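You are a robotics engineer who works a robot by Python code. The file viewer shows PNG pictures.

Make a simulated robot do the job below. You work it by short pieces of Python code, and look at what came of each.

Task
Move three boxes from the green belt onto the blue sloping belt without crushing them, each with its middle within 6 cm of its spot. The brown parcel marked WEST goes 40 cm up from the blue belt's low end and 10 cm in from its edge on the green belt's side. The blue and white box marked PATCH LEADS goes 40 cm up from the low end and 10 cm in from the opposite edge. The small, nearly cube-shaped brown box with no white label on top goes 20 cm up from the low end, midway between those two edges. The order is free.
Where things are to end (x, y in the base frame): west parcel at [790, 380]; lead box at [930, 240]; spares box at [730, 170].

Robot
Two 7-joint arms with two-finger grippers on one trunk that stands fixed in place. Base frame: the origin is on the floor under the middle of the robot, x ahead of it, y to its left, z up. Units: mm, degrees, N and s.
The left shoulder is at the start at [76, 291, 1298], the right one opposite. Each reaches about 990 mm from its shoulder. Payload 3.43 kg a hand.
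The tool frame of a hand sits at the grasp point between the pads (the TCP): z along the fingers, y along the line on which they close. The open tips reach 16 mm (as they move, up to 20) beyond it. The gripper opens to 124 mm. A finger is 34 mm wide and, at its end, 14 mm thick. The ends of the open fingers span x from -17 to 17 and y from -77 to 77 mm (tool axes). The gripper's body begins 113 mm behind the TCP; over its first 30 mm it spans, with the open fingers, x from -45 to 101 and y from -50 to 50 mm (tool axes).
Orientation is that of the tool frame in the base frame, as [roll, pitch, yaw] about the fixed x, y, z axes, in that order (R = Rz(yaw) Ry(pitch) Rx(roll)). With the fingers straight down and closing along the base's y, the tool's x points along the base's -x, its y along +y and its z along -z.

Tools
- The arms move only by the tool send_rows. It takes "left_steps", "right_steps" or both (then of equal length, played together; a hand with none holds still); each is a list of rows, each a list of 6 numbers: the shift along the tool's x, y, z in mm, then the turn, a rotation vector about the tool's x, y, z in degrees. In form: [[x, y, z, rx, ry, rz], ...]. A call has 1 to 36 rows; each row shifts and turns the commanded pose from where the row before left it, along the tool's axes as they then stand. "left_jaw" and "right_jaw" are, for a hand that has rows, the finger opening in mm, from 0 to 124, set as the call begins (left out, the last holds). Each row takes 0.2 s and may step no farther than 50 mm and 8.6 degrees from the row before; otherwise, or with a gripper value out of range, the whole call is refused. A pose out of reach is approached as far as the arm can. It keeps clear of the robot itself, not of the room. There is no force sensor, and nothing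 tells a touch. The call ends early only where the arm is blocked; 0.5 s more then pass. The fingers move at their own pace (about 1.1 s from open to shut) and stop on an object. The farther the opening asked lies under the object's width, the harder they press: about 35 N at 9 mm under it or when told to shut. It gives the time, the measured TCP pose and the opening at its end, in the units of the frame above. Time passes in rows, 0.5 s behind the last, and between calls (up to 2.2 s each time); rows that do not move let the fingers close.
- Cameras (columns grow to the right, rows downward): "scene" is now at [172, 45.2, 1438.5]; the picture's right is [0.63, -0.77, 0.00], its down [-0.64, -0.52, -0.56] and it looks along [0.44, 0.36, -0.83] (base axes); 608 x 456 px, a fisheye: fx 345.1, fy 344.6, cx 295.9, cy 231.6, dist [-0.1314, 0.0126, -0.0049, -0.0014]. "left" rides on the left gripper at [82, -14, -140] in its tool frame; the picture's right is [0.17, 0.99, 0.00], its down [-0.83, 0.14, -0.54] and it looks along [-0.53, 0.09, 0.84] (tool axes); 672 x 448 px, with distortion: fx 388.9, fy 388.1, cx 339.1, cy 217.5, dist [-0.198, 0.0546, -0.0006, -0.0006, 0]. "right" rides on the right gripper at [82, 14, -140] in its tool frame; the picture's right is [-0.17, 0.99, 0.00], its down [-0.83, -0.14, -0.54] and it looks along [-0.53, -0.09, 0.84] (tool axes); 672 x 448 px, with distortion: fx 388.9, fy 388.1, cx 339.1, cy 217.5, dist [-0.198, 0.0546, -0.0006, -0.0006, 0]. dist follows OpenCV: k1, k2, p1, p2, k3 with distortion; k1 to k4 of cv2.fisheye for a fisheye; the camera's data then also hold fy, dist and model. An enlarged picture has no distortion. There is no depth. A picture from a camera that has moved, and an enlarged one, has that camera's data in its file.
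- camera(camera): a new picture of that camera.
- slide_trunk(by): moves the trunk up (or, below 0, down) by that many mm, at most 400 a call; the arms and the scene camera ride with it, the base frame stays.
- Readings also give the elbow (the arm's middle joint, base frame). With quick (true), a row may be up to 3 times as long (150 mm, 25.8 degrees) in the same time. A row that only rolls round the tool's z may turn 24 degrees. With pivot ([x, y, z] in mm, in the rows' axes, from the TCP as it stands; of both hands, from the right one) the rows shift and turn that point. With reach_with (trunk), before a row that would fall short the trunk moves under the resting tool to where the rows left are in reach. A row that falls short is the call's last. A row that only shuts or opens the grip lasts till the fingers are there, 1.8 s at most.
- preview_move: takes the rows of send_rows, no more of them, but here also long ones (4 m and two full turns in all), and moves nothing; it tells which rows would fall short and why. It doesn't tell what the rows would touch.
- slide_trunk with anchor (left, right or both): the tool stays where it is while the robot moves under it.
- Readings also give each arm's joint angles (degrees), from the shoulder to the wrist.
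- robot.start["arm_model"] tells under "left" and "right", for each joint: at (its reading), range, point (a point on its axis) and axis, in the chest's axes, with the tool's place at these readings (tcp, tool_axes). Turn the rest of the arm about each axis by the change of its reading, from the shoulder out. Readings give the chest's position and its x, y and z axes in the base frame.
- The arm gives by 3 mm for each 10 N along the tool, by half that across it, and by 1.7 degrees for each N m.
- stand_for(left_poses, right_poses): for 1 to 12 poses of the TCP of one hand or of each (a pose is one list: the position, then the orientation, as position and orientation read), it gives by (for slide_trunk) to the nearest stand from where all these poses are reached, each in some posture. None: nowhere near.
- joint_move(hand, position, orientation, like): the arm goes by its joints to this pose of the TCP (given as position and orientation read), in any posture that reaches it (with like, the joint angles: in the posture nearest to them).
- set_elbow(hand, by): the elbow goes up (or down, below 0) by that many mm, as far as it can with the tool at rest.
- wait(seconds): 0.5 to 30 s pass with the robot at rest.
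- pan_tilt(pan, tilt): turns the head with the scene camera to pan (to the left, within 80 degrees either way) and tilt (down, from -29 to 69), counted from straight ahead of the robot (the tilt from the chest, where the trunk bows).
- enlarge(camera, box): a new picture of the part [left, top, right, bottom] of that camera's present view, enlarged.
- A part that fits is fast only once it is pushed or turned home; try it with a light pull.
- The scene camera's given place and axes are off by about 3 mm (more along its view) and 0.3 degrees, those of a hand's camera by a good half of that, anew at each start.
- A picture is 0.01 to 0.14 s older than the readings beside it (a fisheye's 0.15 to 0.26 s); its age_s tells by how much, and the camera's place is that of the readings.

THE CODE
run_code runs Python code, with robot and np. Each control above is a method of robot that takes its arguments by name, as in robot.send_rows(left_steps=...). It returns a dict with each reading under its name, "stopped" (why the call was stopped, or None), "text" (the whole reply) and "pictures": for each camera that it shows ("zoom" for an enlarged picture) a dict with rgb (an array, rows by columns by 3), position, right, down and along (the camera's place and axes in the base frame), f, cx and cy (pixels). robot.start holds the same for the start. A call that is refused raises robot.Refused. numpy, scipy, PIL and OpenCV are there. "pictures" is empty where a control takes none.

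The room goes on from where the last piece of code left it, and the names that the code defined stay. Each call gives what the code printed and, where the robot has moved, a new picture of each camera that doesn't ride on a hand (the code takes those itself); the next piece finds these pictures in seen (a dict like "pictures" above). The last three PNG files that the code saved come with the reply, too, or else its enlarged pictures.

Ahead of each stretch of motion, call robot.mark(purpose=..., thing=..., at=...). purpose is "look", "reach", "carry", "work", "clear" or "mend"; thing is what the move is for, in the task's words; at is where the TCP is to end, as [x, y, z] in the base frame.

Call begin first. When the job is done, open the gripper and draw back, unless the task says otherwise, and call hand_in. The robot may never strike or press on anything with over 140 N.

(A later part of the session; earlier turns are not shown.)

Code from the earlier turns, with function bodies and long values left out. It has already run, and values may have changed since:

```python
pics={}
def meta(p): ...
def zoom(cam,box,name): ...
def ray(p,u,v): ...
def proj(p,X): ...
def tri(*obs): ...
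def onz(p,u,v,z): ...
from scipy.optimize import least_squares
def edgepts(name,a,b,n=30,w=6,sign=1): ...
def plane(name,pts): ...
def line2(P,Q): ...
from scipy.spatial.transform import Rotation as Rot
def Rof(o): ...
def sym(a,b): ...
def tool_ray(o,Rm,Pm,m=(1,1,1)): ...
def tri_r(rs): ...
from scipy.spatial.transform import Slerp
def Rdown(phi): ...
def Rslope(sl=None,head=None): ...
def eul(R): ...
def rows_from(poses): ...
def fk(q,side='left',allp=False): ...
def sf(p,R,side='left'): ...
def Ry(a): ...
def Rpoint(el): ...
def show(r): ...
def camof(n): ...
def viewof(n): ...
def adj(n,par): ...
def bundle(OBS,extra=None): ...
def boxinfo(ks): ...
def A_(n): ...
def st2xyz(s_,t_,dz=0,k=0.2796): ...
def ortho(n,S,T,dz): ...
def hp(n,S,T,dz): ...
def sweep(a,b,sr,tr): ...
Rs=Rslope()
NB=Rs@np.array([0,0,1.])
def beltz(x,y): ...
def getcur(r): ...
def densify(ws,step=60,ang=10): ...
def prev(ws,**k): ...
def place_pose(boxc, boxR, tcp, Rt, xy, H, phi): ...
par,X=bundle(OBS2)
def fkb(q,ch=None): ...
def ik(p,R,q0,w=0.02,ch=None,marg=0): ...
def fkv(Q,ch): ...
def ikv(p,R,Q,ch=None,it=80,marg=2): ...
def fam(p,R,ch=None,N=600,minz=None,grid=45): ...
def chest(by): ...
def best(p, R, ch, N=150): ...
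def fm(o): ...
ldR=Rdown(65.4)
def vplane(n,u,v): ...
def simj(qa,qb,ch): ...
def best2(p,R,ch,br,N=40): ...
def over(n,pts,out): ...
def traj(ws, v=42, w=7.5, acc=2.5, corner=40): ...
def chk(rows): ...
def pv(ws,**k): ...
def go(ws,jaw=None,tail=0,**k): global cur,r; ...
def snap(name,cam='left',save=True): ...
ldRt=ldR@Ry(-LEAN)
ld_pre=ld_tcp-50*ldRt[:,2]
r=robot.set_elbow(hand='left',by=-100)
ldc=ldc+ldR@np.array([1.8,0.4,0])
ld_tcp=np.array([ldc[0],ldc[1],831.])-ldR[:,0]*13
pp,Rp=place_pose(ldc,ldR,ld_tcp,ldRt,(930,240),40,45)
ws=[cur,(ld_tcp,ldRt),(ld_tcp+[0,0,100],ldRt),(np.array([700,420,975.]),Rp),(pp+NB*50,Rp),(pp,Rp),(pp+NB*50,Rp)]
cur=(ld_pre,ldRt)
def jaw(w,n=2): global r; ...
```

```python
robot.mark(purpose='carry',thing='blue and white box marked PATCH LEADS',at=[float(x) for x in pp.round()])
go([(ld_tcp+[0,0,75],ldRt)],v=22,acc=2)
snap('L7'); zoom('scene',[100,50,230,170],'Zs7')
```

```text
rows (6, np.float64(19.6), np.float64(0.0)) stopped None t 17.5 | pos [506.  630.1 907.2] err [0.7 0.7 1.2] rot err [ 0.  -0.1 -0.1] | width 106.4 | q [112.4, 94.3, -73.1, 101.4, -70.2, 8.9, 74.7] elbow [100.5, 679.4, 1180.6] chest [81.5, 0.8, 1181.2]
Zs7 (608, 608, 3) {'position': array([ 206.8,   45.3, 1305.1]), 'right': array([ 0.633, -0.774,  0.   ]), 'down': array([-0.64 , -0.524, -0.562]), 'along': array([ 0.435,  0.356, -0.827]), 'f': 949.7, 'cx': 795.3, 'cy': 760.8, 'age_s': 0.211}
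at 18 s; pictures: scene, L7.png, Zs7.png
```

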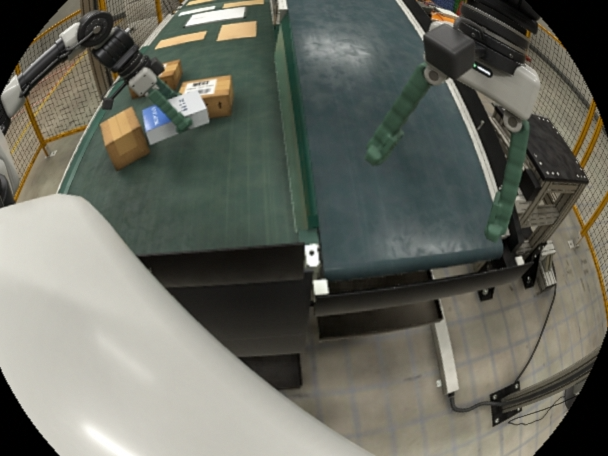

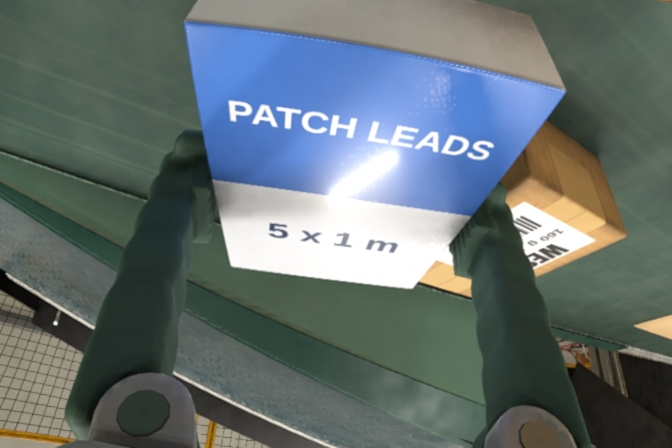

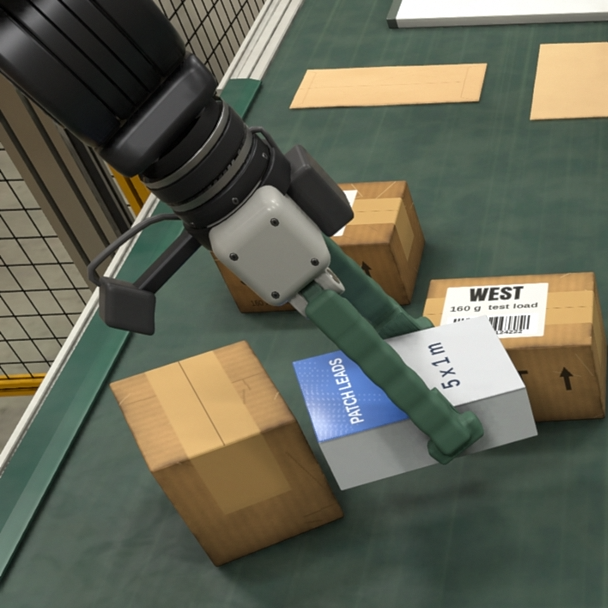

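```python
def corners(c,Rb,dims):
    return np.array([c+Rb@(np.array([i,j,k])*np.array(dims)/2) for i in(-1,0,1) for j in(-1,0,1) for k in(-1,1)])
def floorz(P):
    s_=(P[:,0]+P[:,1])/2**.5; t_=(P[:,0]-P[:,1])/2**.5; zb=843.6+.2867*(s_-636)
    return np.where(t_>195,zb,np.where(t_>135,np.maximum(zb+12,820),801))
def clear(ws,c,Rb,dims,tcp,Rt,**k):
    C=(corners(c,Rb,dims)-tcp)@Rt; out=[]
    for p_,R_ in traj(ws,**k):
        P=C@R_.T+p_; out.append(int((P[:,2]-floorz(P)).min()))
    return out
def mix(Ra,Rb,f): return Slerp([0,1],Rot.from_matrix([Ra,Rb]))(f).as_matrix()
ws=[(np.array([625,505,975.]),mix(ldRt,Rp,.55)),(np.array([740,400,990.]),Rp),(pp+NB*55+[-25,25,0],Rp),(pp+NB*25,Rp)]
print(clear([cur]+ws,ldc,ldR,(140,100,40),ld_tcp,ldRt,v=34,corner=60,acc=3.5))
res=pv([cur]+ws,v=34,corner=60,acc=3.5); print(res, pv([cur]+ws+[(pp,Rp)],v=34))
if 'every row' in res[1]:
    go(ws,v=34,corner=60,acc=3.5)
    snap('L8'); zoom('scene',[300,40,460,180],'Zs8'); snap('R8','right')
```

```text
[74, 76, 80, 88, 99, 110, 121, 41, 36, 50, 46, 61, 52, 52, 63, 61, 60, 59, 56, 47, 36, 28, 26]
((22, np.float64(33.6), np.float64(2.6)), 'every row is in reach') ((22, np.float64(32.8), np.float64(2.5)), 'every row is in reach')
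rows (22, np.float64(33.6), np.float64(2.6)) stopped None t 22.5 | pos [930.9 223.5 954.9] err [-1.4 -0.4  1.5] rot err [-0.  -0.3  0. ] | width 106.3 | q [132.4, -1.2, -132.3, 15.3, -48.8, 36.1, 80.8] elbow [481.3, 259.9, 1204.3] chest [81.6, -1.0, 1185.2]
Zs8 (608, 608, 3) {'position': array([ 206.2,   45. , 1308.1]), 'right': array([ 0.633, -0.774, -0.   ]), 'down': array([-0.64 , -0.523, -0.562]), 'along': array([ 0.435,  0.356, -0.827]), 'f': 935.3, 'cx': -11.5, 'cy': 736.7, 'age_s': 0.194}
at 22 s; pictures: scene, L8.png, Zs8.png, R8.png
```

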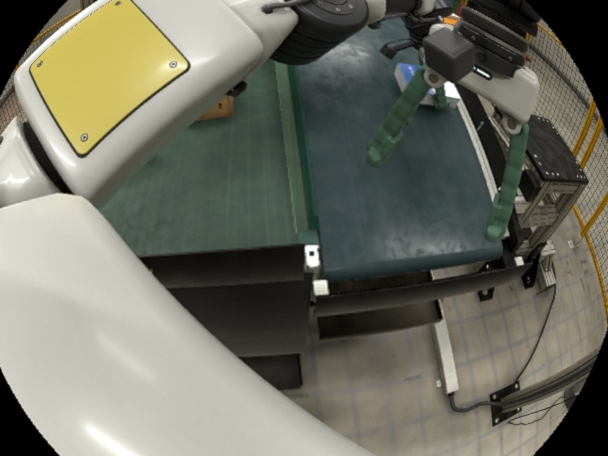

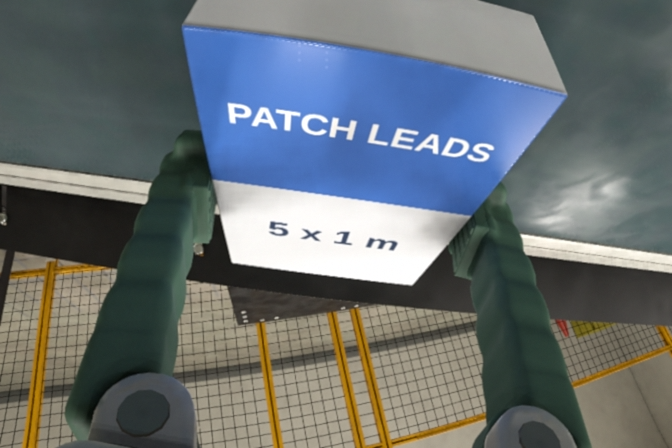

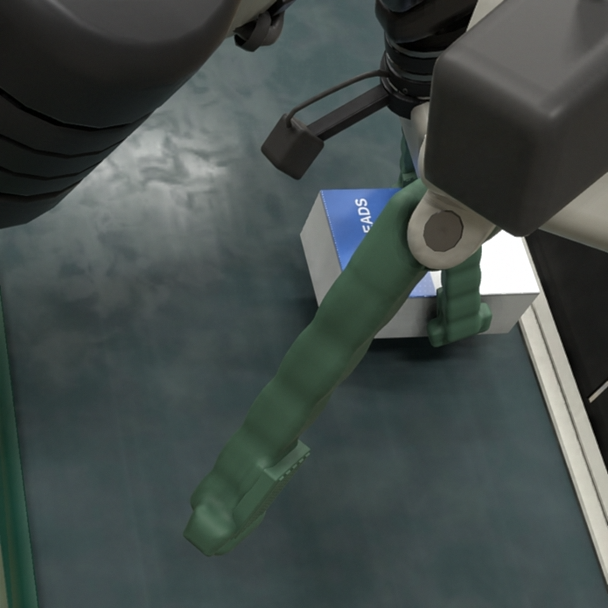

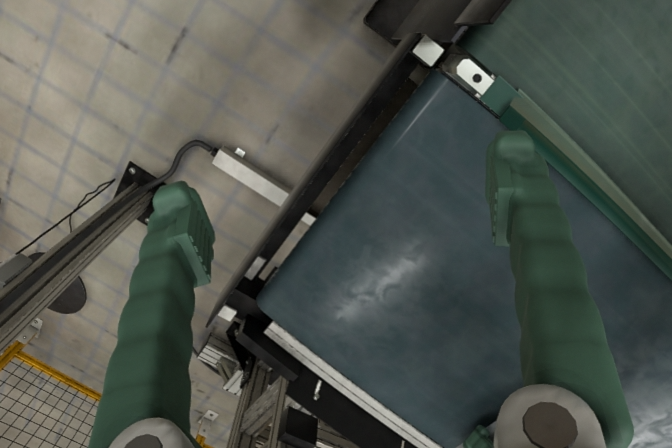

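```python
def pnp(obs,c0,Rb0,dims):
    # obs: (picture, corner signs, u, v)
    def res(x):
        Rb=Rot.from_rotvec(x[3:],degrees=True).as_matrix()@Rb0; o=[]
        for n,sg,u,v in obs: o+=list(proj(A_(n),c0+x[:3]+Rb@(np.array(sg)*np.array(dims)/2))[0]-[u,v])
        return np.array(o+list(x*0.02))
    sol=least_squares(res,np.zeros(6)); return c0+sol.x[:3],Rot.from_rotvec(sol.x[3:],degrees=True).as_matrix()@Rb0,sol.x,np.abs(sol.fun).max()
LD=(139.3,99.4,39.5)
o7=[('L7',(1,-1,-1),186,21),('L7',(1,1,-1),565,91),('L7',(-1,-1,-1),231,266),('L7',(-1,1,-1),414,288),('L7',(1,1,1),530,15)]
c7,R7,x7,e7=pnp(o7,ldc+[0,0,75],ldR,LD); print(c7,x7,e7)
o8=[('L8',(1,-1,-1),183,26),('L8',(1,1,-1),566,95),('L8',(-1,-1,-1),232,262),('L8',(-1,1,-1),413,284),('L8',(1,1,1),533,15)]
c8,R8,x8,e8=pnp(o8,np.array([930,240,918.])+NB*25,Rs@Rdown(45),LD); print(c8,x8,e8)
P=corners(c8,R8,LD); P=P[1::2]; print(((P[:,2]-floorz(P))*NB[2]).round(1))
for sg,uv in (((1,-1,-1),None),((1,1,-1),None),((-1,-1,-1),None),((1,1,1),None),((-1,-1,1),None)): print(sg,proj(A_('Zs8'),c8+R8@(np.array(sg)*LD/2)))
# rail edge seen from here
for a,b in (((5,163),(145,181)),((530,235),(665,252))):
    e=edgepts('L8',a,b,n=5,sign=1)
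    for q in e:
        c,d=ray(A_('L8'),*q); k=(588.3-(c[0]-c[1])/2**.5)/((d[0]-d[1])/2**.5); P=c+k*d; print(q.round(1),P.round(1),round(P[2]-beltz(P[0],P[1]),1))
```

```text
[495.914 635.256 894.239] [ 2.462  0.414 -1.261 -0.08  -0.187  0.248] 0.8365338555541939
[924.896 234.149 942.601] [-0.232 -0.979  0.57   1.057  0.882  0.851] 0.8394698543427239
[22.8 22.9 23.1 24.7 24.8 24.9 26.6 26.7 26.8]
(1, -1, -1) [[347.886 300.861]]
(1, 1, -1) [[318.017 190.917]]
(-1, -1, -1) [[538.025 293.534]]
(1, 1, 1) [[297.89  235.791]]
(-1, -1, 1) [[505.521 334.122]]
[  5. 163.] [840.6   8.6 832.7] -0.7
[ 40.  167.5] [860.9  28.9 840.8] -0.9
[ 74.9 172.5] [880.7  48.7 849. ] -0.6
[109.9 177.2] [899.6  67.6 856.7] -0.6
[144.9 181.5] [917.6  85.6 863.6] -1.1
[530.  235.2] [1111.1  279.1  941.8] -1.3
[563.7 239.5] [1132.8  300.9  950. ] -1.9
[597.4 244.5] [1156.2  324.2  959.5] -1.9
[631.  249.5] [1181.8  349.8  970. ] -1.8
[664.7 254.5] [1209.6  377.6  981.3] -1.7
at 22 s; pictures: none, as the robot has not moved
```

```python
def setdown(c,Rb,H,phi,extra=0.5,xy=None):
    Rt_=Rs@Rdown(phi); D=Rt_@Rb.T
    gap=(c[2]-beltz(c[0],c[1]))*NB[2]-H/2; ct=c-NB*(gap+extra)
    if xy is not None:
        foot=np.array([xy[0],xy[1],0.])-NB*H/2; foot[2]=beltz(foot[0],foot[1]); ct=foot+NB*(H/2-extra)
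    print('gap',gap,'box centre goal',ct)
    return ct+D@(cur[0]-c),D@cur[1]
tg=setdown(c8,R8,39.5,45,extra=0.8); print(tg[0],pv([cur,tg],v=10,acc=1.5))
go([tg],v=10,acc=1.5)
snap('L9'); zoom('scene',[380,50,480,130],'Zs9')
```

```text
gap 24.826040205842055 box centre goal [929.89  239.143 917.968]
[936.948 228.978 929.047] ((5, np.float64(7.3), np.float64(0.5)), 'every row is in reach')
rows (5, np.float64(7.3), np.float64(0.5)) stopped None t 24.0 | pos [936.3 229.  930.9] err [-0.6  0.   1.9] rot err [ 0.1 -0.1  0.2] | width 106.3 | q [131.8, 1.6, -131.8, 19.8, -44.2, 33.7, 83.0] elbow [484.7, 274.6, 1198.1] chest [82.4, 0.6, 1181.3]
Zs9 (608, 608, 3) {'position': array([ 206.9,   45.2, 1305. ]), 'right': array([ 0.633, -0.774, -0.   ]), 'down': array([-0.64 , -0.523, -0.562]), 'along': array([ 0.435,  0.356, -0.827]), 'f': 1219.4, 'cx': -319.4, 'cy': 955.4, 'age_s': 0.193}
at 24 s; pictures: scene, L9.png, Zs9.png
```

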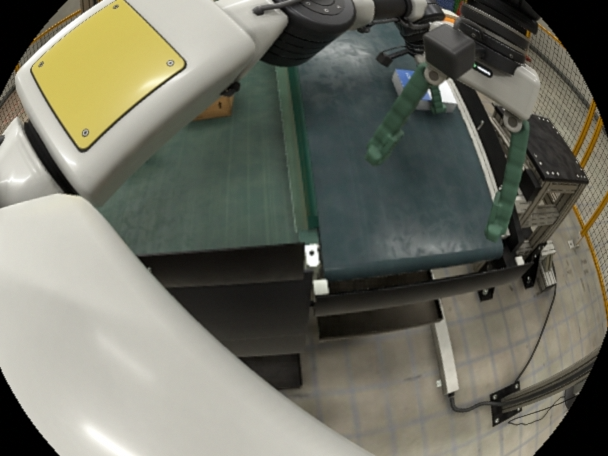

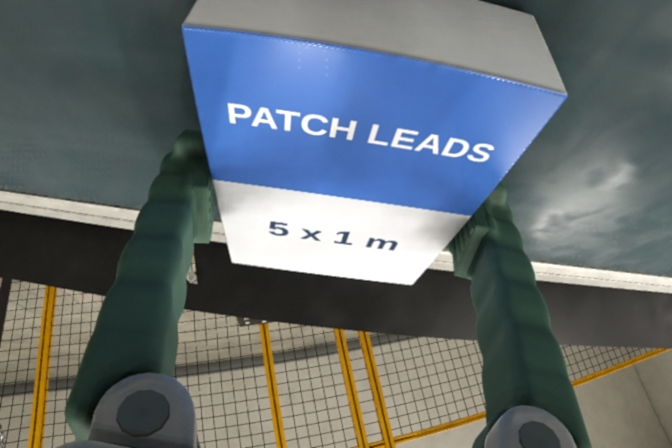

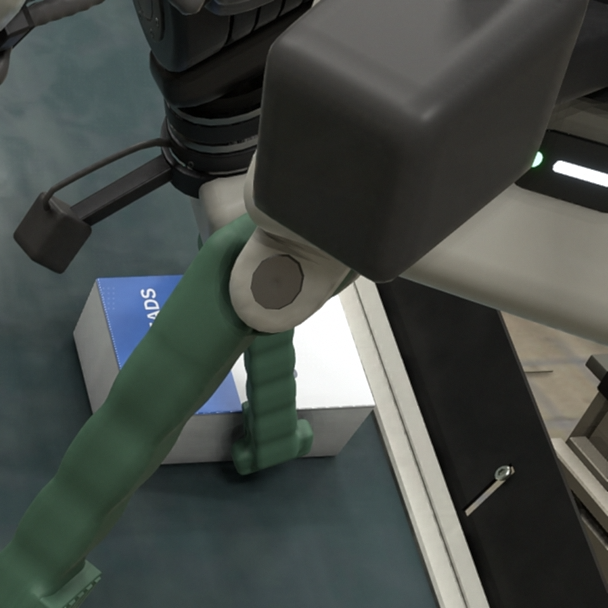

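```python
robot.mark(purpose='clear',thing='blue and white box marked PATCH LEADS',at=[float(x) for x in (cur[0]+NB*60).round()])
jaw(124,1)
snap('L10')
wec=np.array([636.1,708.4,835.2]); weR=Rdown(45.1)
for lean in (0,10,15):
    Rt=weR@Ry(-lean); tcp=wec+[0,0,23.5]-weR[:,0]*(0 if lean==0 else 7)
    pw,Rw=place_pose(wec,weR,tcp,Rt,(790,380),70,45)
    ws=[cur,(cur[0]+NB*35-cur[1][:,2]*30,cur[1]),(np.array([740,450,990.]),mix(cur[1],Rt,.6)),(tcp+[10,-40,80],Rt),(tcp+[0,0,50],Rt),(tcp,Rt),(tcp+[0,0,70],Rt),(np.array([700,550,1010.]),mix(Rt,Rw,.6)),(pw+NB*50,Rw),(pw,Rw),(pw+NB*50,Rw)]
    print(lean,prev(ws,step=55,ang=10))
```

```text
jaw 124 -> 123.3 [936.5, 227.1, 931.1] [162.2, 25.3, 126.9] None 24.6
0 (27, 'left hand would fall short: row 17 (row 17: joint 3 at its end (1 is at the shoulder); short by 24.0 mm and 0.0 degrees; another posture of the arm reaches the last pose; with reach_with the robot looks for a place from which the rows are in reach)')
10 (27, 'every row is in reach')
15 (27, 'every row is in reach')
at 25 s; pictures: scene, L10.png
```

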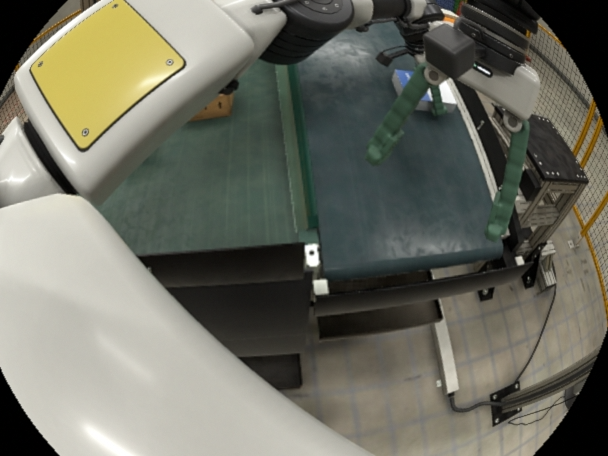

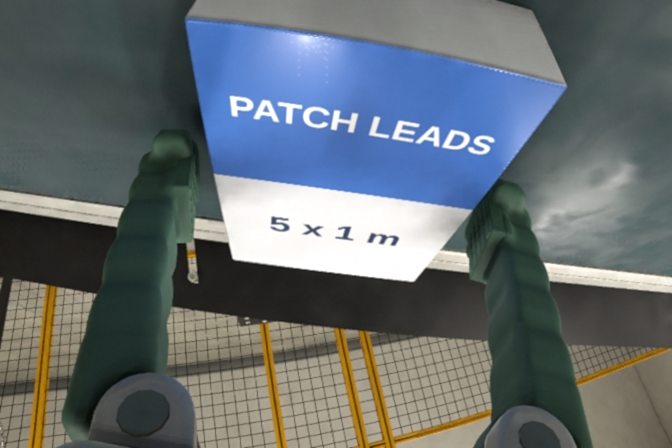

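```python
o10=[('L10',(1,-1,-1),186,18),('L10',(1,1,-1),566,85),('L10',(-1,-1,-1),233,259),('L10',(-1,1,-1),414,281),('L10',(1,1,1),531,9)]
c10,R10,x10,e10=pnp(o10,np.array([930,240,918.]),Rs@Rdown(45),LD); print(c10,x10,e10); P=corners(c10,R10,LD)[1::2]; print(((P[:,2]-floorz(P))*NB[2]).round(1))
weRt=weR@Ry(-12); we_tcp=wec+[0,0,23.5]-weR[:,0]*7; we_pre=we_tcp-50*weRt[:,2]
ws=[(cur[0]+NB*35-cur[1][:,2]*35,cur[1]),(np.array([735,460,985.]),mix(cur[1],weRt,.6)),(we_pre+[15,-25,35],weRt),(we_pre,weRt)]
FT=np.array([[i*17,j,k] for i in(-1,1) for j in(-77,-62,62,77) for k in (16,)])
print([int(((FT@R_.T+p_)[:,2]-floorz(FT@R_.T+p_)).min()) for p_,R_ in traj([cur]+ws,v=44,corner=50)])
res=pv([cur]+ws,v=44,corner=50); print(res)
if 'every row' in res[1]:
    T_=traj([cur]+ws,v=44,corner=50)
    robot.mark(purpose='reach',thing='brown parcel marked WEST',at=[float(x) for x in we_tcp.round()])
    go(ws,v=44,corner=50)
    snap('L11'); zoom('left',[130,0,560,330],'Zl11'); zoom('scene',[140,30,280,150],'Zs11')
```

```text
[931.595 239.32  917.055] [ 1.595 -0.68  -0.945 -0.369  0.09   0.119] 0.3424119554652236
[-1.6 -1.9 -2.1 -1.8 -2.  -2.3 -2.  -2.2 -2.5]
[8, 16, 42, 73, 71, 66, 62, 58, 53, 49, 29, 26, 141, 136, 130, 124, 108, 92, 87]
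((18, np.float64(41.8), np.float64(1.8)), 'every row is in reach')
rows (18, np.float64(41.8), np.float64(1.8)) stopped None t 28.6 | pos [634.7 710.7 909. ] err [ 1.  -0.1  1.4] rot err [-0.1 -0.4  0. ] | width 123.3 | q [144.6, 50.4, -139.3, 37.1, -70.8, 44.4, 34.9] elbow [352.2, 575.0, 1237.2] chest [82.5, 0.9, 1182.4]
Zl11 (448, 672, 3) {'position': array([ 546.7,  779.1, 1027.3]), 'right': array([ 0.581,  0.813, -0.031]), 'down': array([ 0.592, -0.396,  0.703]), 'along': array([ 0.559, -0.426, -0.711]), 'f': 467.3, 'cx': 326.2, 'cy': 299.7, 'age_s': 0.087}
Zs11 (608, 608, 3) {'position': array([ 206.7,   45.1, 1305.6]), 'right': array([ 0.633, -0.774,  0.   ]), 'down': array([-0.64 , -0.523, -0.562]), 'along': array([ 0.435,  0.356, -0.827]), 'f': 1034.9, 'cx': 656.8, 'cy': 855.4, 'age_s': 0.21}
at 29 s; pictures: scene, L11.png, Zl11.png, Zs11.png
```

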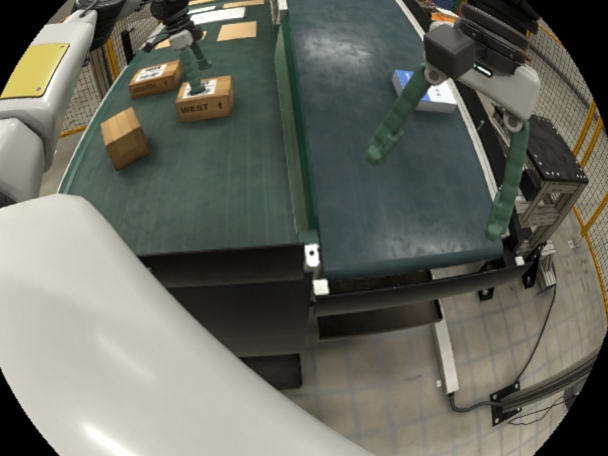

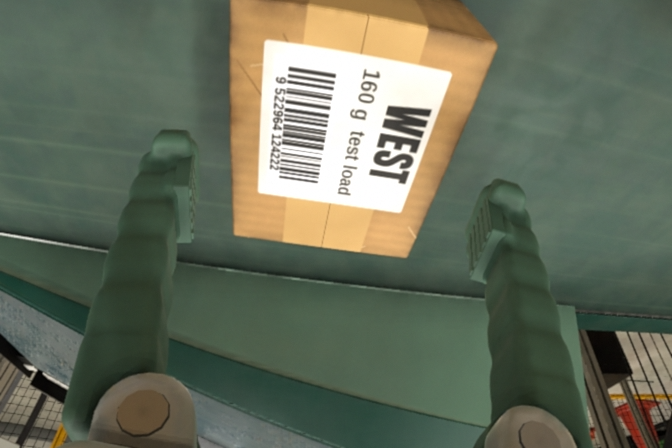

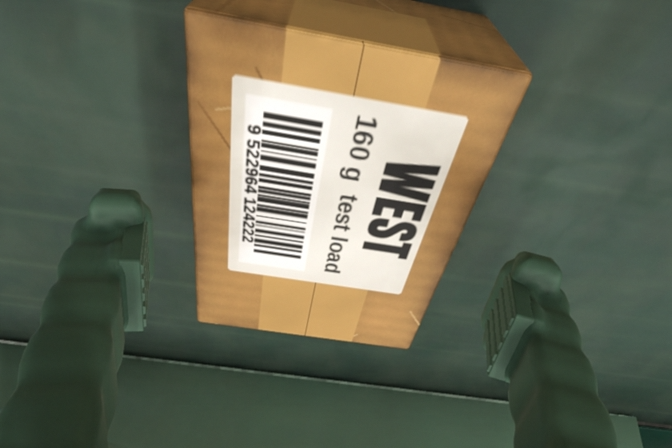

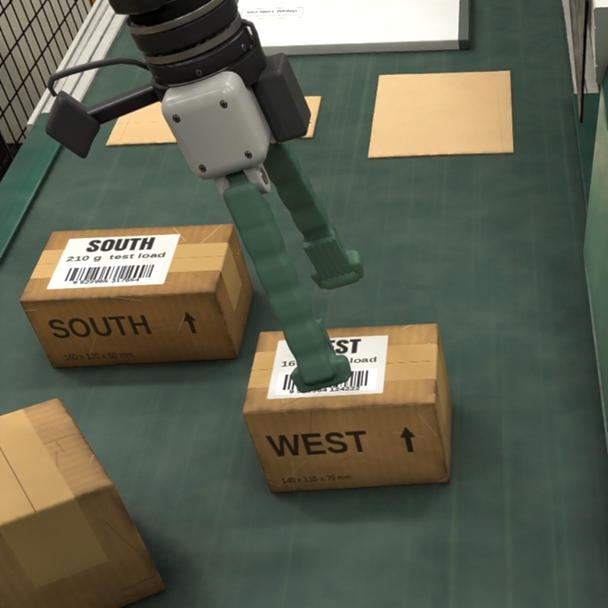

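```python
def beltz(x,y): return 841.8+0.2867*((x+y)/2**.5-636)
def floorz(P):
    t_=(P[:,0]-P[:,1])/2**.5; zb=beltz(P[:,0],P[:,1])
    return np.where(t_>195,zb,np.where(t_>135,np.maximum(zb+14,820),801))
for uv in ((186,8),(531,74),(198,322),(409,349)):
    P=onz(A_('Zl11'),*uv,869.5); print(P,'box frame',weR.T@(P-wec))
WD=(139.2,109.5,69)
o=[('Zl11',(1,-1,-1),186,8),('Zl11',(1,1,-1),531,74),('Zl11',(-1,-1,-1),198,322),('Zl11',(-1,1,-1),409,349)]
c11,R11,x11,e11=pnp(o,wec,weR,WD); print(c11,x11,e11)
# tool pose implied by this picture's camera
def toolfromcam(n):
    p=pics[n]; B=np.stack([p['right'],p['down'],p['along']],1); p0=pics['L0']; B0=np.stack([p0['right'],p0['down'],p0['along']],1)
    Bt=Rdown(90).T@B0; Rt=B@Bt.T; return p['position']-Rt@np.array([82,-14,-140.]),Rt
tp,tR=toolfromcam('Zl11'); print('tool by picture',tp,'cmd',cur[0],'box centre in tool',tR.T@(c11-tp),'planned',weRt.T@(wec-we_pre))
print('fingers', sym2 if False else [ (lambda c,d:(tR.T@(c-tp)+tR.T@d*(12.5-(tR.T@(c-tp))[0])/(tR.T@d)[0]).round(1))(*ray(A_('Zl11'),*uv)) for uv in ((142,260),(516,316))])
```

```text
[548.372 720.579 869.5  ] box frame [ 70.738 -53.298 -34.3  ]
[624.414 797.05  869.5  ] box frame [ 70.853  54.546 -34.3  ]
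[647.016 621.713 869.5  ] box frame [-68.922 -53.699 -34.3  ]
[723.903 699.645 869.5  ] box frame [-68.374  55.776 -34.3  ]
[636.685 709.071 833.677] [ 0.585  0.671 -1.523 -0.689 -0.52   0.074] 0.3196974556952341
tool by picture [634.623 712.009 907.778] cmd [633.695 710.797 907.607] box centre in tool [12.155 -0.938 73.179] planned [11.733 -0.    71.531]
fingers [array([ 12.5, -55.6, -22. ]), array([ 12.5,  55.8, -23.2])]
at 29 s; pictures: none, as the robot has not moved
```

```python
we_tcp=we_tcp-weRt[:,1]*0.7; we_tcp[2]=858.7
go([(we_tcp,weRt)],v=16,acc=1.5)
if r['stopped'] is None and np.linalg.norm(np.array(r['left_position'])-we_tcp)<3.5: jaw(114,1)
snap('L12'); zoom('scene',[160,50,250,135],'Zs12')
```

```text
rows (5, np.float64(14.5), np.float64(0.0)) stopped None t 30.1 | pos [640.4 702.8 860. ] err [-0.2 -0.2  1.3] rot err [-0.  -0.3  0. ] | width 123.3 | q [136.9, 51.2, -131.3, 37.0, -67.9, 39.6, 36.5] elbow [355.5, 576.2, 1206.5] chest [81.2, 0.2, 1184.8]
jaw 114 -> 117.8 [640.5, 702.9, 860.2] [179.7, 12.2, 135.1] None 30.6
Zs12 (608, 608, 3) {'position': array([ 205.9,   45.1, 1308.2]), 'right': array([ 0.633, -0.774,  0.   ]), 'down': array([-0.64 , -0.523, -0.562]), 'along': array([ 0.435,  0.356, -0.827]), 'f': 1586.1, 'cx': 815.4, 'cy': 1073.4, 'age_s': 0.209}
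at 31 s; pictures: scene, L12.png, Zs12.png
```

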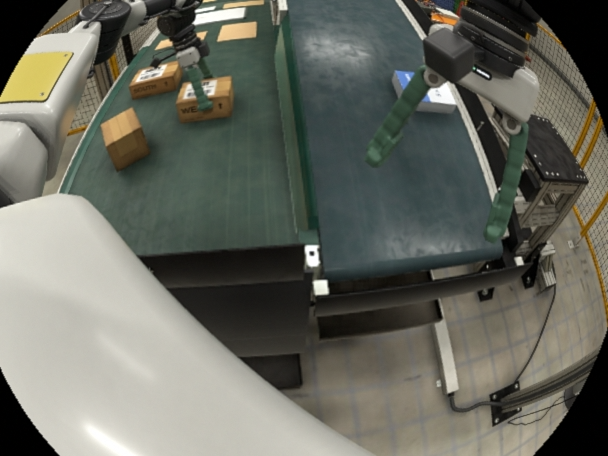

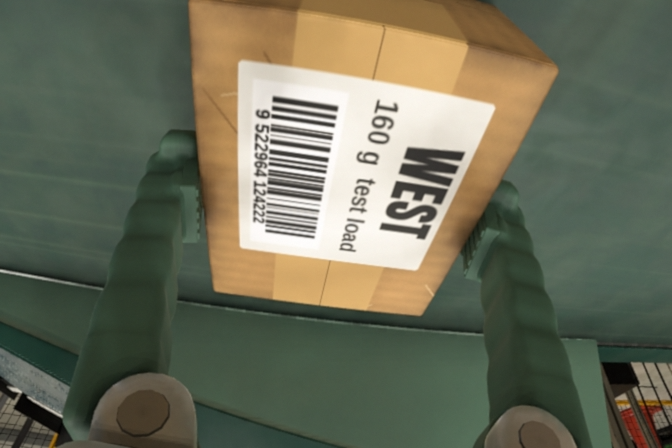

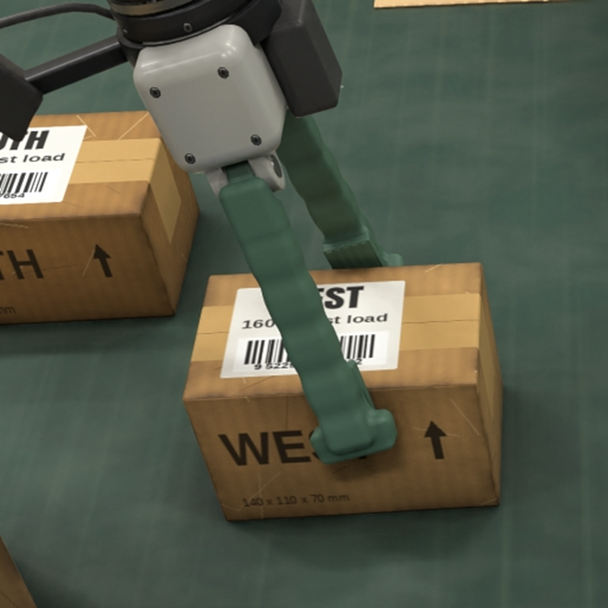

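```python
pw,Rw=place_pose(wec,weR,we_tcp,weRt,(790,380),70,45)
robot.mark(purpose='carry',thing='brown parcel marked WEST',at=[float(x) for x in pw.round()])
go([(we_tcp+[-8,-14,65],weRt)],v=20,acc=2)
snap('L13')
```

```text
rows (6, np.float64(17.5), np.float64(0.0)) stopped None t 32.3 | pos [634.  687.1 925.4] err [ 1.4 -1.9  1.7] rot err [ 0.1 -0.3  0.1] | width 117.8 | q [146.5, 53.4, -129.9, 43.4, -76.6, 34.6, 35.6] elbow [334.6, 585.1, 1249.7] chest [81.4, 0.4, 1184.8]
at 32 s; pictures: scene, L13.png
```

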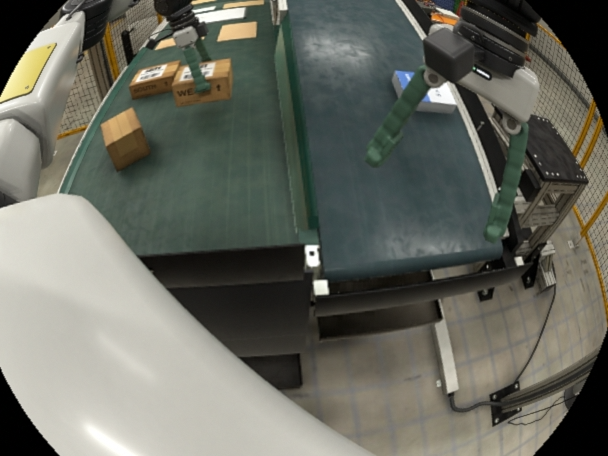

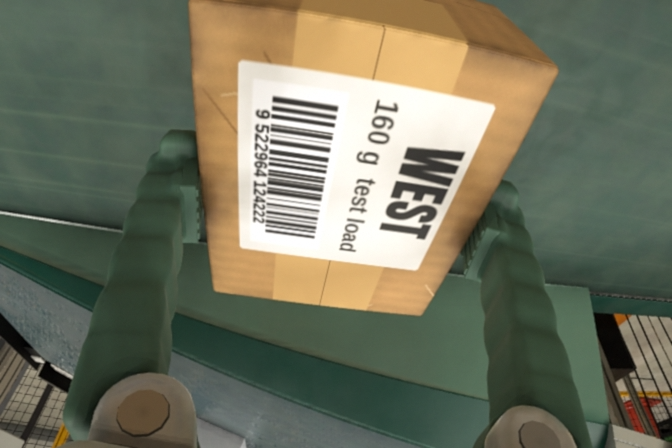

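```python
ws=[(np.array([645,600,1020.]),mix(weRt,Rw,.7)),(np.array([700,480,1030.]),Rw),(pw+NB*65,Rw),(pw+NB*25,Rw)]
kw=dict(v=30,corner=50,acc=3.5)
cl=clear([cur]+ws,wec,weR,(140,110,70),we_tcp,weRt,**kw); print(cl)
res=pv([cur]+ws,**kw); print(res, pv([cur]+ws+[(pw,Rw)],**kw))
if 'every row' in res[1] and min(cl)>=22:
    go(ws,**kw)
    snap('L14'); zoom('scene',[270,20,420,160],'Zs14')
```

```text
[64, 66, 74, 88, 107, 126, 143, 151, 39, 45, 65, 55, 55, 55, 54, 67, 57, 40, 29, 26]
((19, np.float64(28.7), np.float64(2.4)), 'every row is in reach') ((19, np.float64(30.3), np.float64(2.6)), 'every row is in reach')
rows (19, np.float64(28.7), np.float64(2.4)) stopped None t 36.4 | pos [784.4 362.4 981.1] err [-0.6 -2.7  1.6] rot err [ 0.1 -0.2 -0.4] | width 117.8 | q [146.8, 31.5, -113.7, 69.3, -70.9, 7.7, 81.4] elbow [421.7, 465.1, 1288.0] chest [81.3, -1.3, 1182.3]
Zs14 (608, 608, 3) {'position': array([ 206.5,   45.1, 1306.4]), 'right': array([ 0.633, -0.774, -0.   ]), 'down': array([-0.64 , -0.523, -0.562]), 'along': array([ 0.435,  0.356, -0.827]), 'f': 977.6, 'cx': 110.3, 'cy': 815.7, 'age_s': 0.209}
at 36 s; pictures: scene, L14.png, Zs14.png
```

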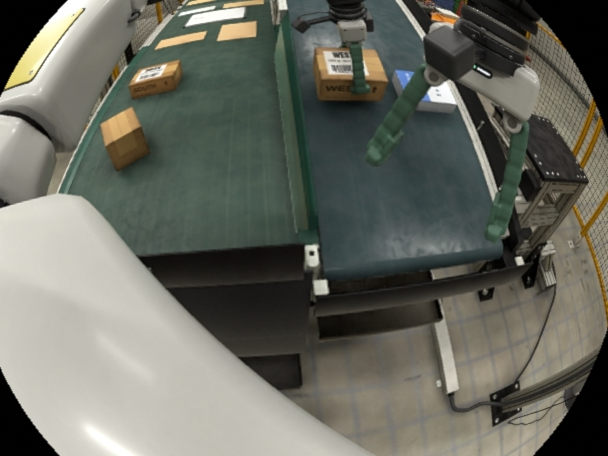

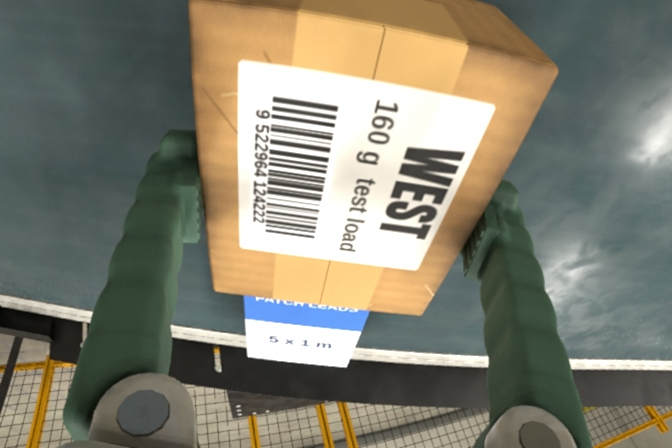

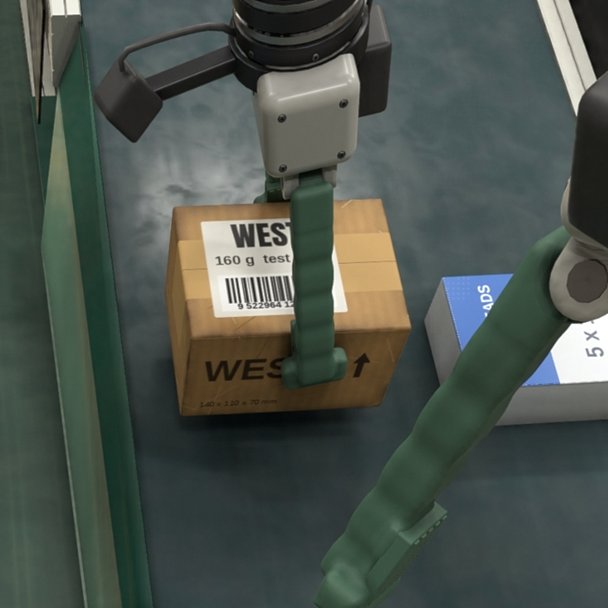

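```python
go([(pw-NB*2.2,Rw)],v=10,acc=1.5)
snap('L15'); zoom('scene',[295,35,405,125],'Zs15')
if r['stopped'] is None:
    robot.mark(purpose='clear',thing='brown parcel marked WEST',at=[float(x) for x in (cur[0]+NB*60).round()])
    jaw(124,1); snap('L16')
```

```text
rows (5, np.float64(7.9), np.float64(0.0)) stopped None t 37.6 | pos [790.5 368.6 955.8] err [ 0.2 -1.8  2.5] rot err [ 0.1 -0.1 -0.2] | width 117.8 | q [145.1, 31.3, -115.7, 68.4, -67.8, 7.7, 81.3] elbow [426.5, 466.9, 1278.3] chest [81.2, -1.2, 1182.1]
Zs15 (608, 608, 3) {'position': array([ 206.5,   45.2, 1306.1]), 'right': array([ 0.633, -0.774,  0.   ]), 'down': array([-0.64 , -0.524, -0.562]), 'along': array([ 0.435,  0.356, -0.827]), 'f': 1493.8, 'cx': 4.5, 'cy': 1090.0, 'age_s': 0.208}
jaw 124 -> 124.2 [790.2, 369.3, 956.3] [163.5, 11.7, 131.6] None 38.2
at 38 s; pictures: scene, L15.png, Zs15.png, L16.png
```

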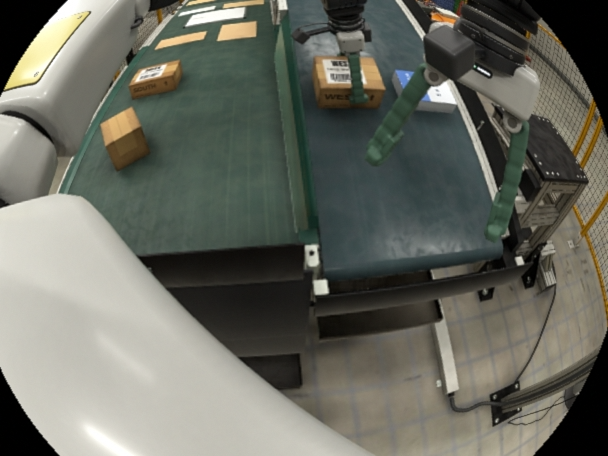

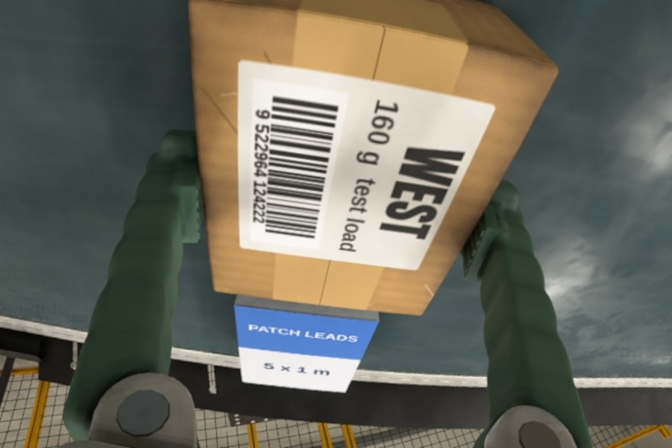

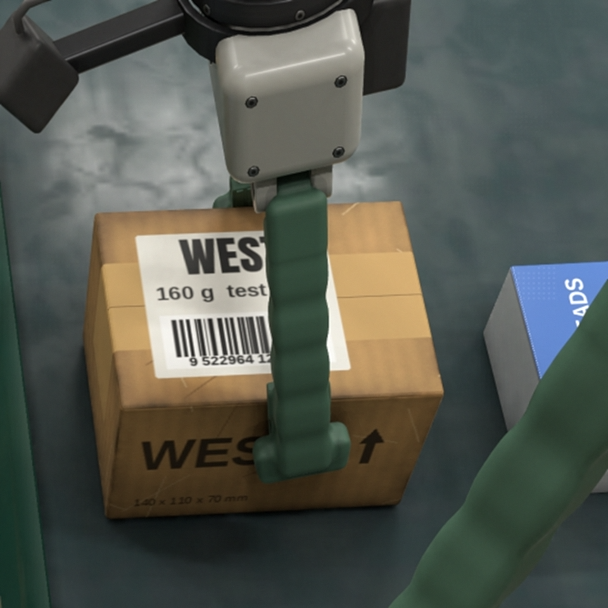

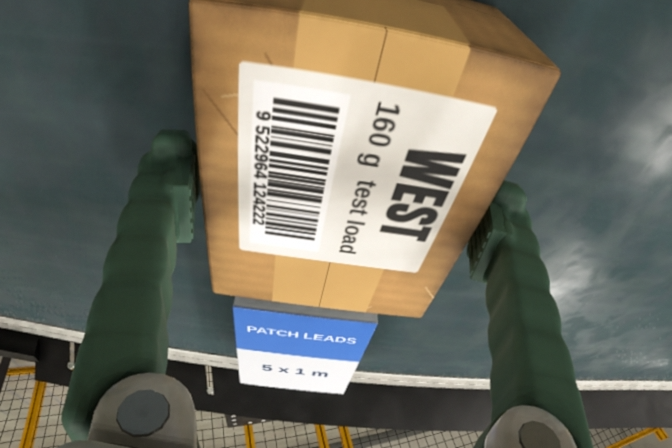

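```python
cuc=np.array([397.4,758.4,845.2]); cuR=Rdown(-15.3)
TR=(-60,-30,0,30,60,90)
print('trunk',TR)
for lean in (0,10):
    Rt=cuR@Ry(lean); tcp=cuc+[0,0,32]
    for nm,ps in (('pre',(tcp+[0,0,50],Rt)),('pick',(tcp,Rt)),('mid',(np.array([540,480,960.]),Rdown(-30)@Ry(lean))),('above',(place_pose(cuc,cuR,tcp,Rt,(730,170),90,-45)[0]+NB*60,place_pose(cuc,cuR,tcp,Rt,(730,170),90,-45)[1])),('place',place_pose(cuc,cuR,tcp,Rt,(730,170),90,-45))):
        o=[best2(*ps,chest(b),'B-',40) for b in TR]
        print(lean,'%6s'%nm,''.join(fm(x) for x in o), o[3][1].round() if o[3] else None, o[3][2].round() if o[3] else None)
```

```text
trunk (-60, -30, 0, 30, 60, 90)
0    pre    --    1    7   11   16   21 [ 133.   84. -125.   75.  -73.    6.  -24.] [ 144.  671. 1327.]
0   pick     3    9   15   20   25   28 [ 123.   81. -125.   73.  -64.    9.  -22.] [ 160.  667. 1317.]
0    mid    11   11   16   17   18   19 [ 135.   55. -128.   96.  -67.    9. -171.] [ 306.  593. 1386.]
0  above    17   17   17   13   16   19 [ 125.    1. -121.   61.  -71.    8.   16.] [ 456.  272. 1373.]
0  place    18   17   19   19   19   21 [ 121.   -1. -128.   55.  -65.    9. -165.] [ 459.  261. 1339.]
10    pre    --   --    7   13   18   23 [ 139.   88. -129.   87.  -71.   -8.  -17.] [ 118.  675. 1322.]
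10   pick    --   11   17   22   26   30 [ 124.   85. -124.   84.  -62.   -6.  -16.] [ 135.  672. 1315.]
10    mid    12   12   15   16   18   18 [ 136.   54. -130.  104.  -68.   -3.   17.] [ 313.  587. 1392.]
10  above    11   13   15   16   17   16 [ 129.   -4. -131.   68.  -67.    5.   27.] [ 450.  241. 1393.]
10  place    15   16   17   17   19   23 [ 120.   -3. -129.   60.  -67.   -1.   21.] [ 457.  245. 1338.]
at 38 s; pictures: none, as the robot has not moved
```

```python
go([(cur[0]-cur[1][:,2]*36,cur[1])],v=18,acc=1.2)
robot.mark(purpose='reach',thing='small cube-shaped brown box',at=[397,758,877])
r=robot.slide_trunk(by=170); show(r)
CH=(np.array(r['chest position']),np.array(r['chest axes']).T); cur=getcur(r)
pics['scene17']=robot.camera(camera='scene')['pictures']['scene']
zoom('scene',[110,130,200,220],'Zs17')
for k in ('cu_a','cu_b','cu_c','cu_d','cu_c0','cu_d0'): print(k,proj(A_('Zs17'),X[k]))
cu_tcp=cuc+[0,0,31.5]; cu_pre=cu_tcp+[0,0,52]
pc,Rc=place_pose(cuc,cuR,cu_tcp,cuR,(730,170),90,-45)
ws=[cur,(np.array([560,590,1040.]),mix(cur[1],cuR,.6)),(cu_pre+[12,-14,35],cuR),(cu_pre,cuR),(cu_tcp,cuR),(cu_tcp+[5,-15,45],cuR),(np.array([560,420,985.]),mix(cuR,Rc,.6)),(pc+NB*60,Rc),(pc,Rc),(pc+NB*60,Rc)]
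print(prev(ws,step=50,ang=10))
```

```text
rows (4, np.float64(13.0), np.float64(0.0)) stopped None t 39.3 | pos [776.9 367.  988.5] err [-1.3 -1.9  1.3] rot err [ 0.  -0.3  0. ] | width 124.2 | q [148.1, 32.5, -114.2, 71.0, -71.4, 8.0, 82.4] elbow [415.7, 472.0, 1295.4] chest [81.0, -1.4, 1182.1]
stopped None
time 40.2
left_position [777.5, 367.0, 996.2]
left_orientation [163.6, 11.6, 131.7]
left_width 124.2
left_joint angles [147.8, 32.1, -114.9, 70.8, -70.9, 8.4, 82.6]
left_elbow [419.1, 473.6, 1307.1]
right_position [459.8, 70.7, 1093.4]
right_orientation [179.9, -6.9, -179.9]
right_elbow [370.5, -206.9, 1440.4]
chest position [79.8, 1.9, 1192.1]
chest axes [[0.8272, -0.0001, -0.562], [0.0, 1.0, -0.0002], [0.562, 0.0001, 0.8272]]
trunk travel left (down, up) [-332.0, 259.0]
Zs17 (608, 608, 3) {'position': array([ 204.6,   45.3, 1315.3]), 'right': array([ 0.633, -0.774, -0.   ]), 'down': array([-0.64 , -0.524, -0.562]), 'along': array([ 0.435,  0.356, -0.827]), 'f': 1614.3, 'cx': 1073.8, 'cy': 625.9, 'age_s': 0.208}
cu_a [[-73.2    3.43]]
cu_b [[152.272 -71.392]]
cu_c [[240.866  62.827]]
cu_d [[ -2.791 152.581]]
cu_c0 [[319.224 223.732]]
cu_d0 [[108.467 308.104]]
(35, 'left hand would fall short: row 7, 8, 9, 10, 11, 12, 23, 24, 25, 26, 27, 28, 29, 30, 31 (row 7: joint 1, 5 at its end (1 is at the shoulder); short by 46.0 mm and 5.0 degrees; another posture of the arm reaches the last pose; with reach_with the robot looks for a place from which the rows are in reach)')
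at 40 s; pictures: scene, Zs17.png
```

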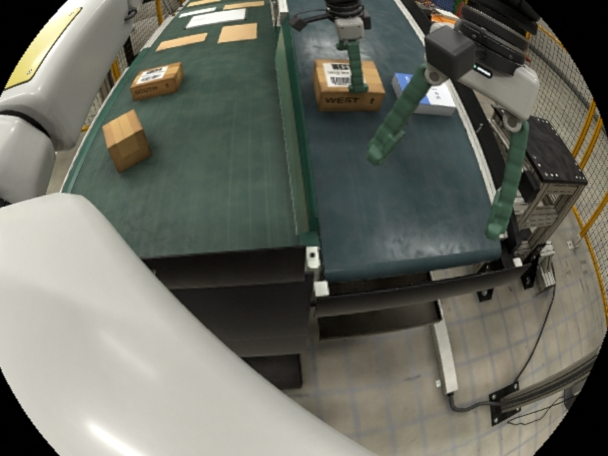

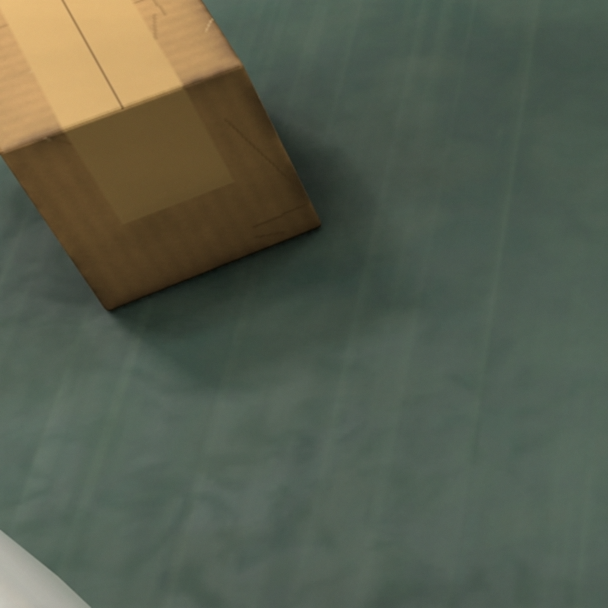

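```python
print(r['text']); print([k for k in r])
snap('L17'); zoom('scene',[295,20,405,125],'Zs17b')
```

```text
time: 40.2
left_position: [777.5, 367.0, 996.2]
left_orientation: [163.6, 11.6, 131.7]
left_width: 124.2
left_joint angles: [147.8, 32.1, -114.9, 70.8, -70.9, 8.4, 82.6]
left_elbow: [419.1, 473.6, 1307.1]
right_position: [459.8, 70.7, 1093.4]
right_orientation: [179.9, -6.9, -179.9]
right_width: 124.0
right_joint angles: [168.7, -8.1, -106.0, 86.4, -67.8, 52.2, -172.2]
right_elbow: [370.5, -206.9, 1440.4]
right hand out of reach, approached as far as the arm can: row 1 (row 1: the arm would meet the robot's body; short by 162.0 mm and 0.0 degrees)
trunk travel left (down, up): [-332.0, 259.0]
chest position: [79.8, 1.9, 1192.1]
chest axes: [[0.8272, -0.0001, -0.562], [0.0, 1.0, -0.0002], [0.562, 0.0001, 0.8272]]
head pan, tilt: [39.3, 55.8]
['stopped', 'text', 'time', 'left_position', 'left_orientation', 'left_width', 'left_joint angles', 'left_elbow', 'right_position', 'right_orientation', 'right_width', 'right_joint angles', 'right_elbow', 'right hand out of reach, approached as far as the arm can', 'trunk travel left (down, up)', 'chest position', 'chest axes', 'head pan, tilt', 'pictures']
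Zs17b (608, 608, 3) {'position': array([ 204.6,   45.3, 1315.3]), 'right': array([ 0.633, -0.774, -0.   ]), 'down': array([-0.64 , -0.524, -0.562]), 'along': array([ 0.435,  0.356, -0.827]), 'f': 1237.2, 'cx': 46.0, 'cy': 1008.5, 'age_s': 0.208}
at 40 s; pictures: L17.png, Zs17b.png
```

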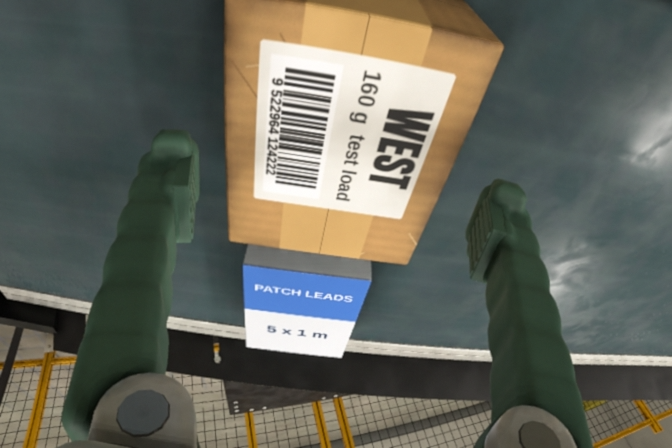

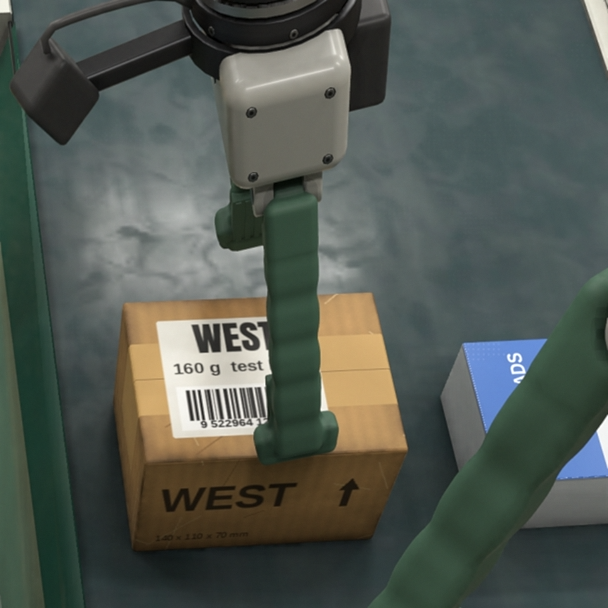

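```python
print('post foot',onz(A_('R0'),160,148,0),onz(A_('scene0'),495,402,0))
print('box on post',tri((A_('R0'),57,236),(A_('R1'),14,284)))
rc=(np.array(r['right_position']),Rof(r['right_orientation']))
for tgt,phi in (([480,-110,1085],50),([470,-70,1080],55),([480,-150,1080],40)):
    rows=rows_from(traj([rc,(np.array(tgt,float),Rdown(phi)@Ry(-7))],v=40,w=7))
    print(tgt,chk(rows),robot.preview_move(right_steps=rows)['text'])
```

```text
post foot [ 784.691 -723.465    0.   ] [ 775.779 -731.587    0.   ]
box on post (array([ 671.158, -575.763,  806.896]), [0.9, 0.9])
[480, -110, 1085] (9, np.float64(28.9), np.float64(6.7)) every row is in reach
[470, -70, 1080] (8, np.float64(26.7), np.float64(7.1)) every row is in reach
[480, -150, 1080] (10, np.float64(30.4), np.float64(7.1)) every row is in reach
at 40 s; pictures: scene
```

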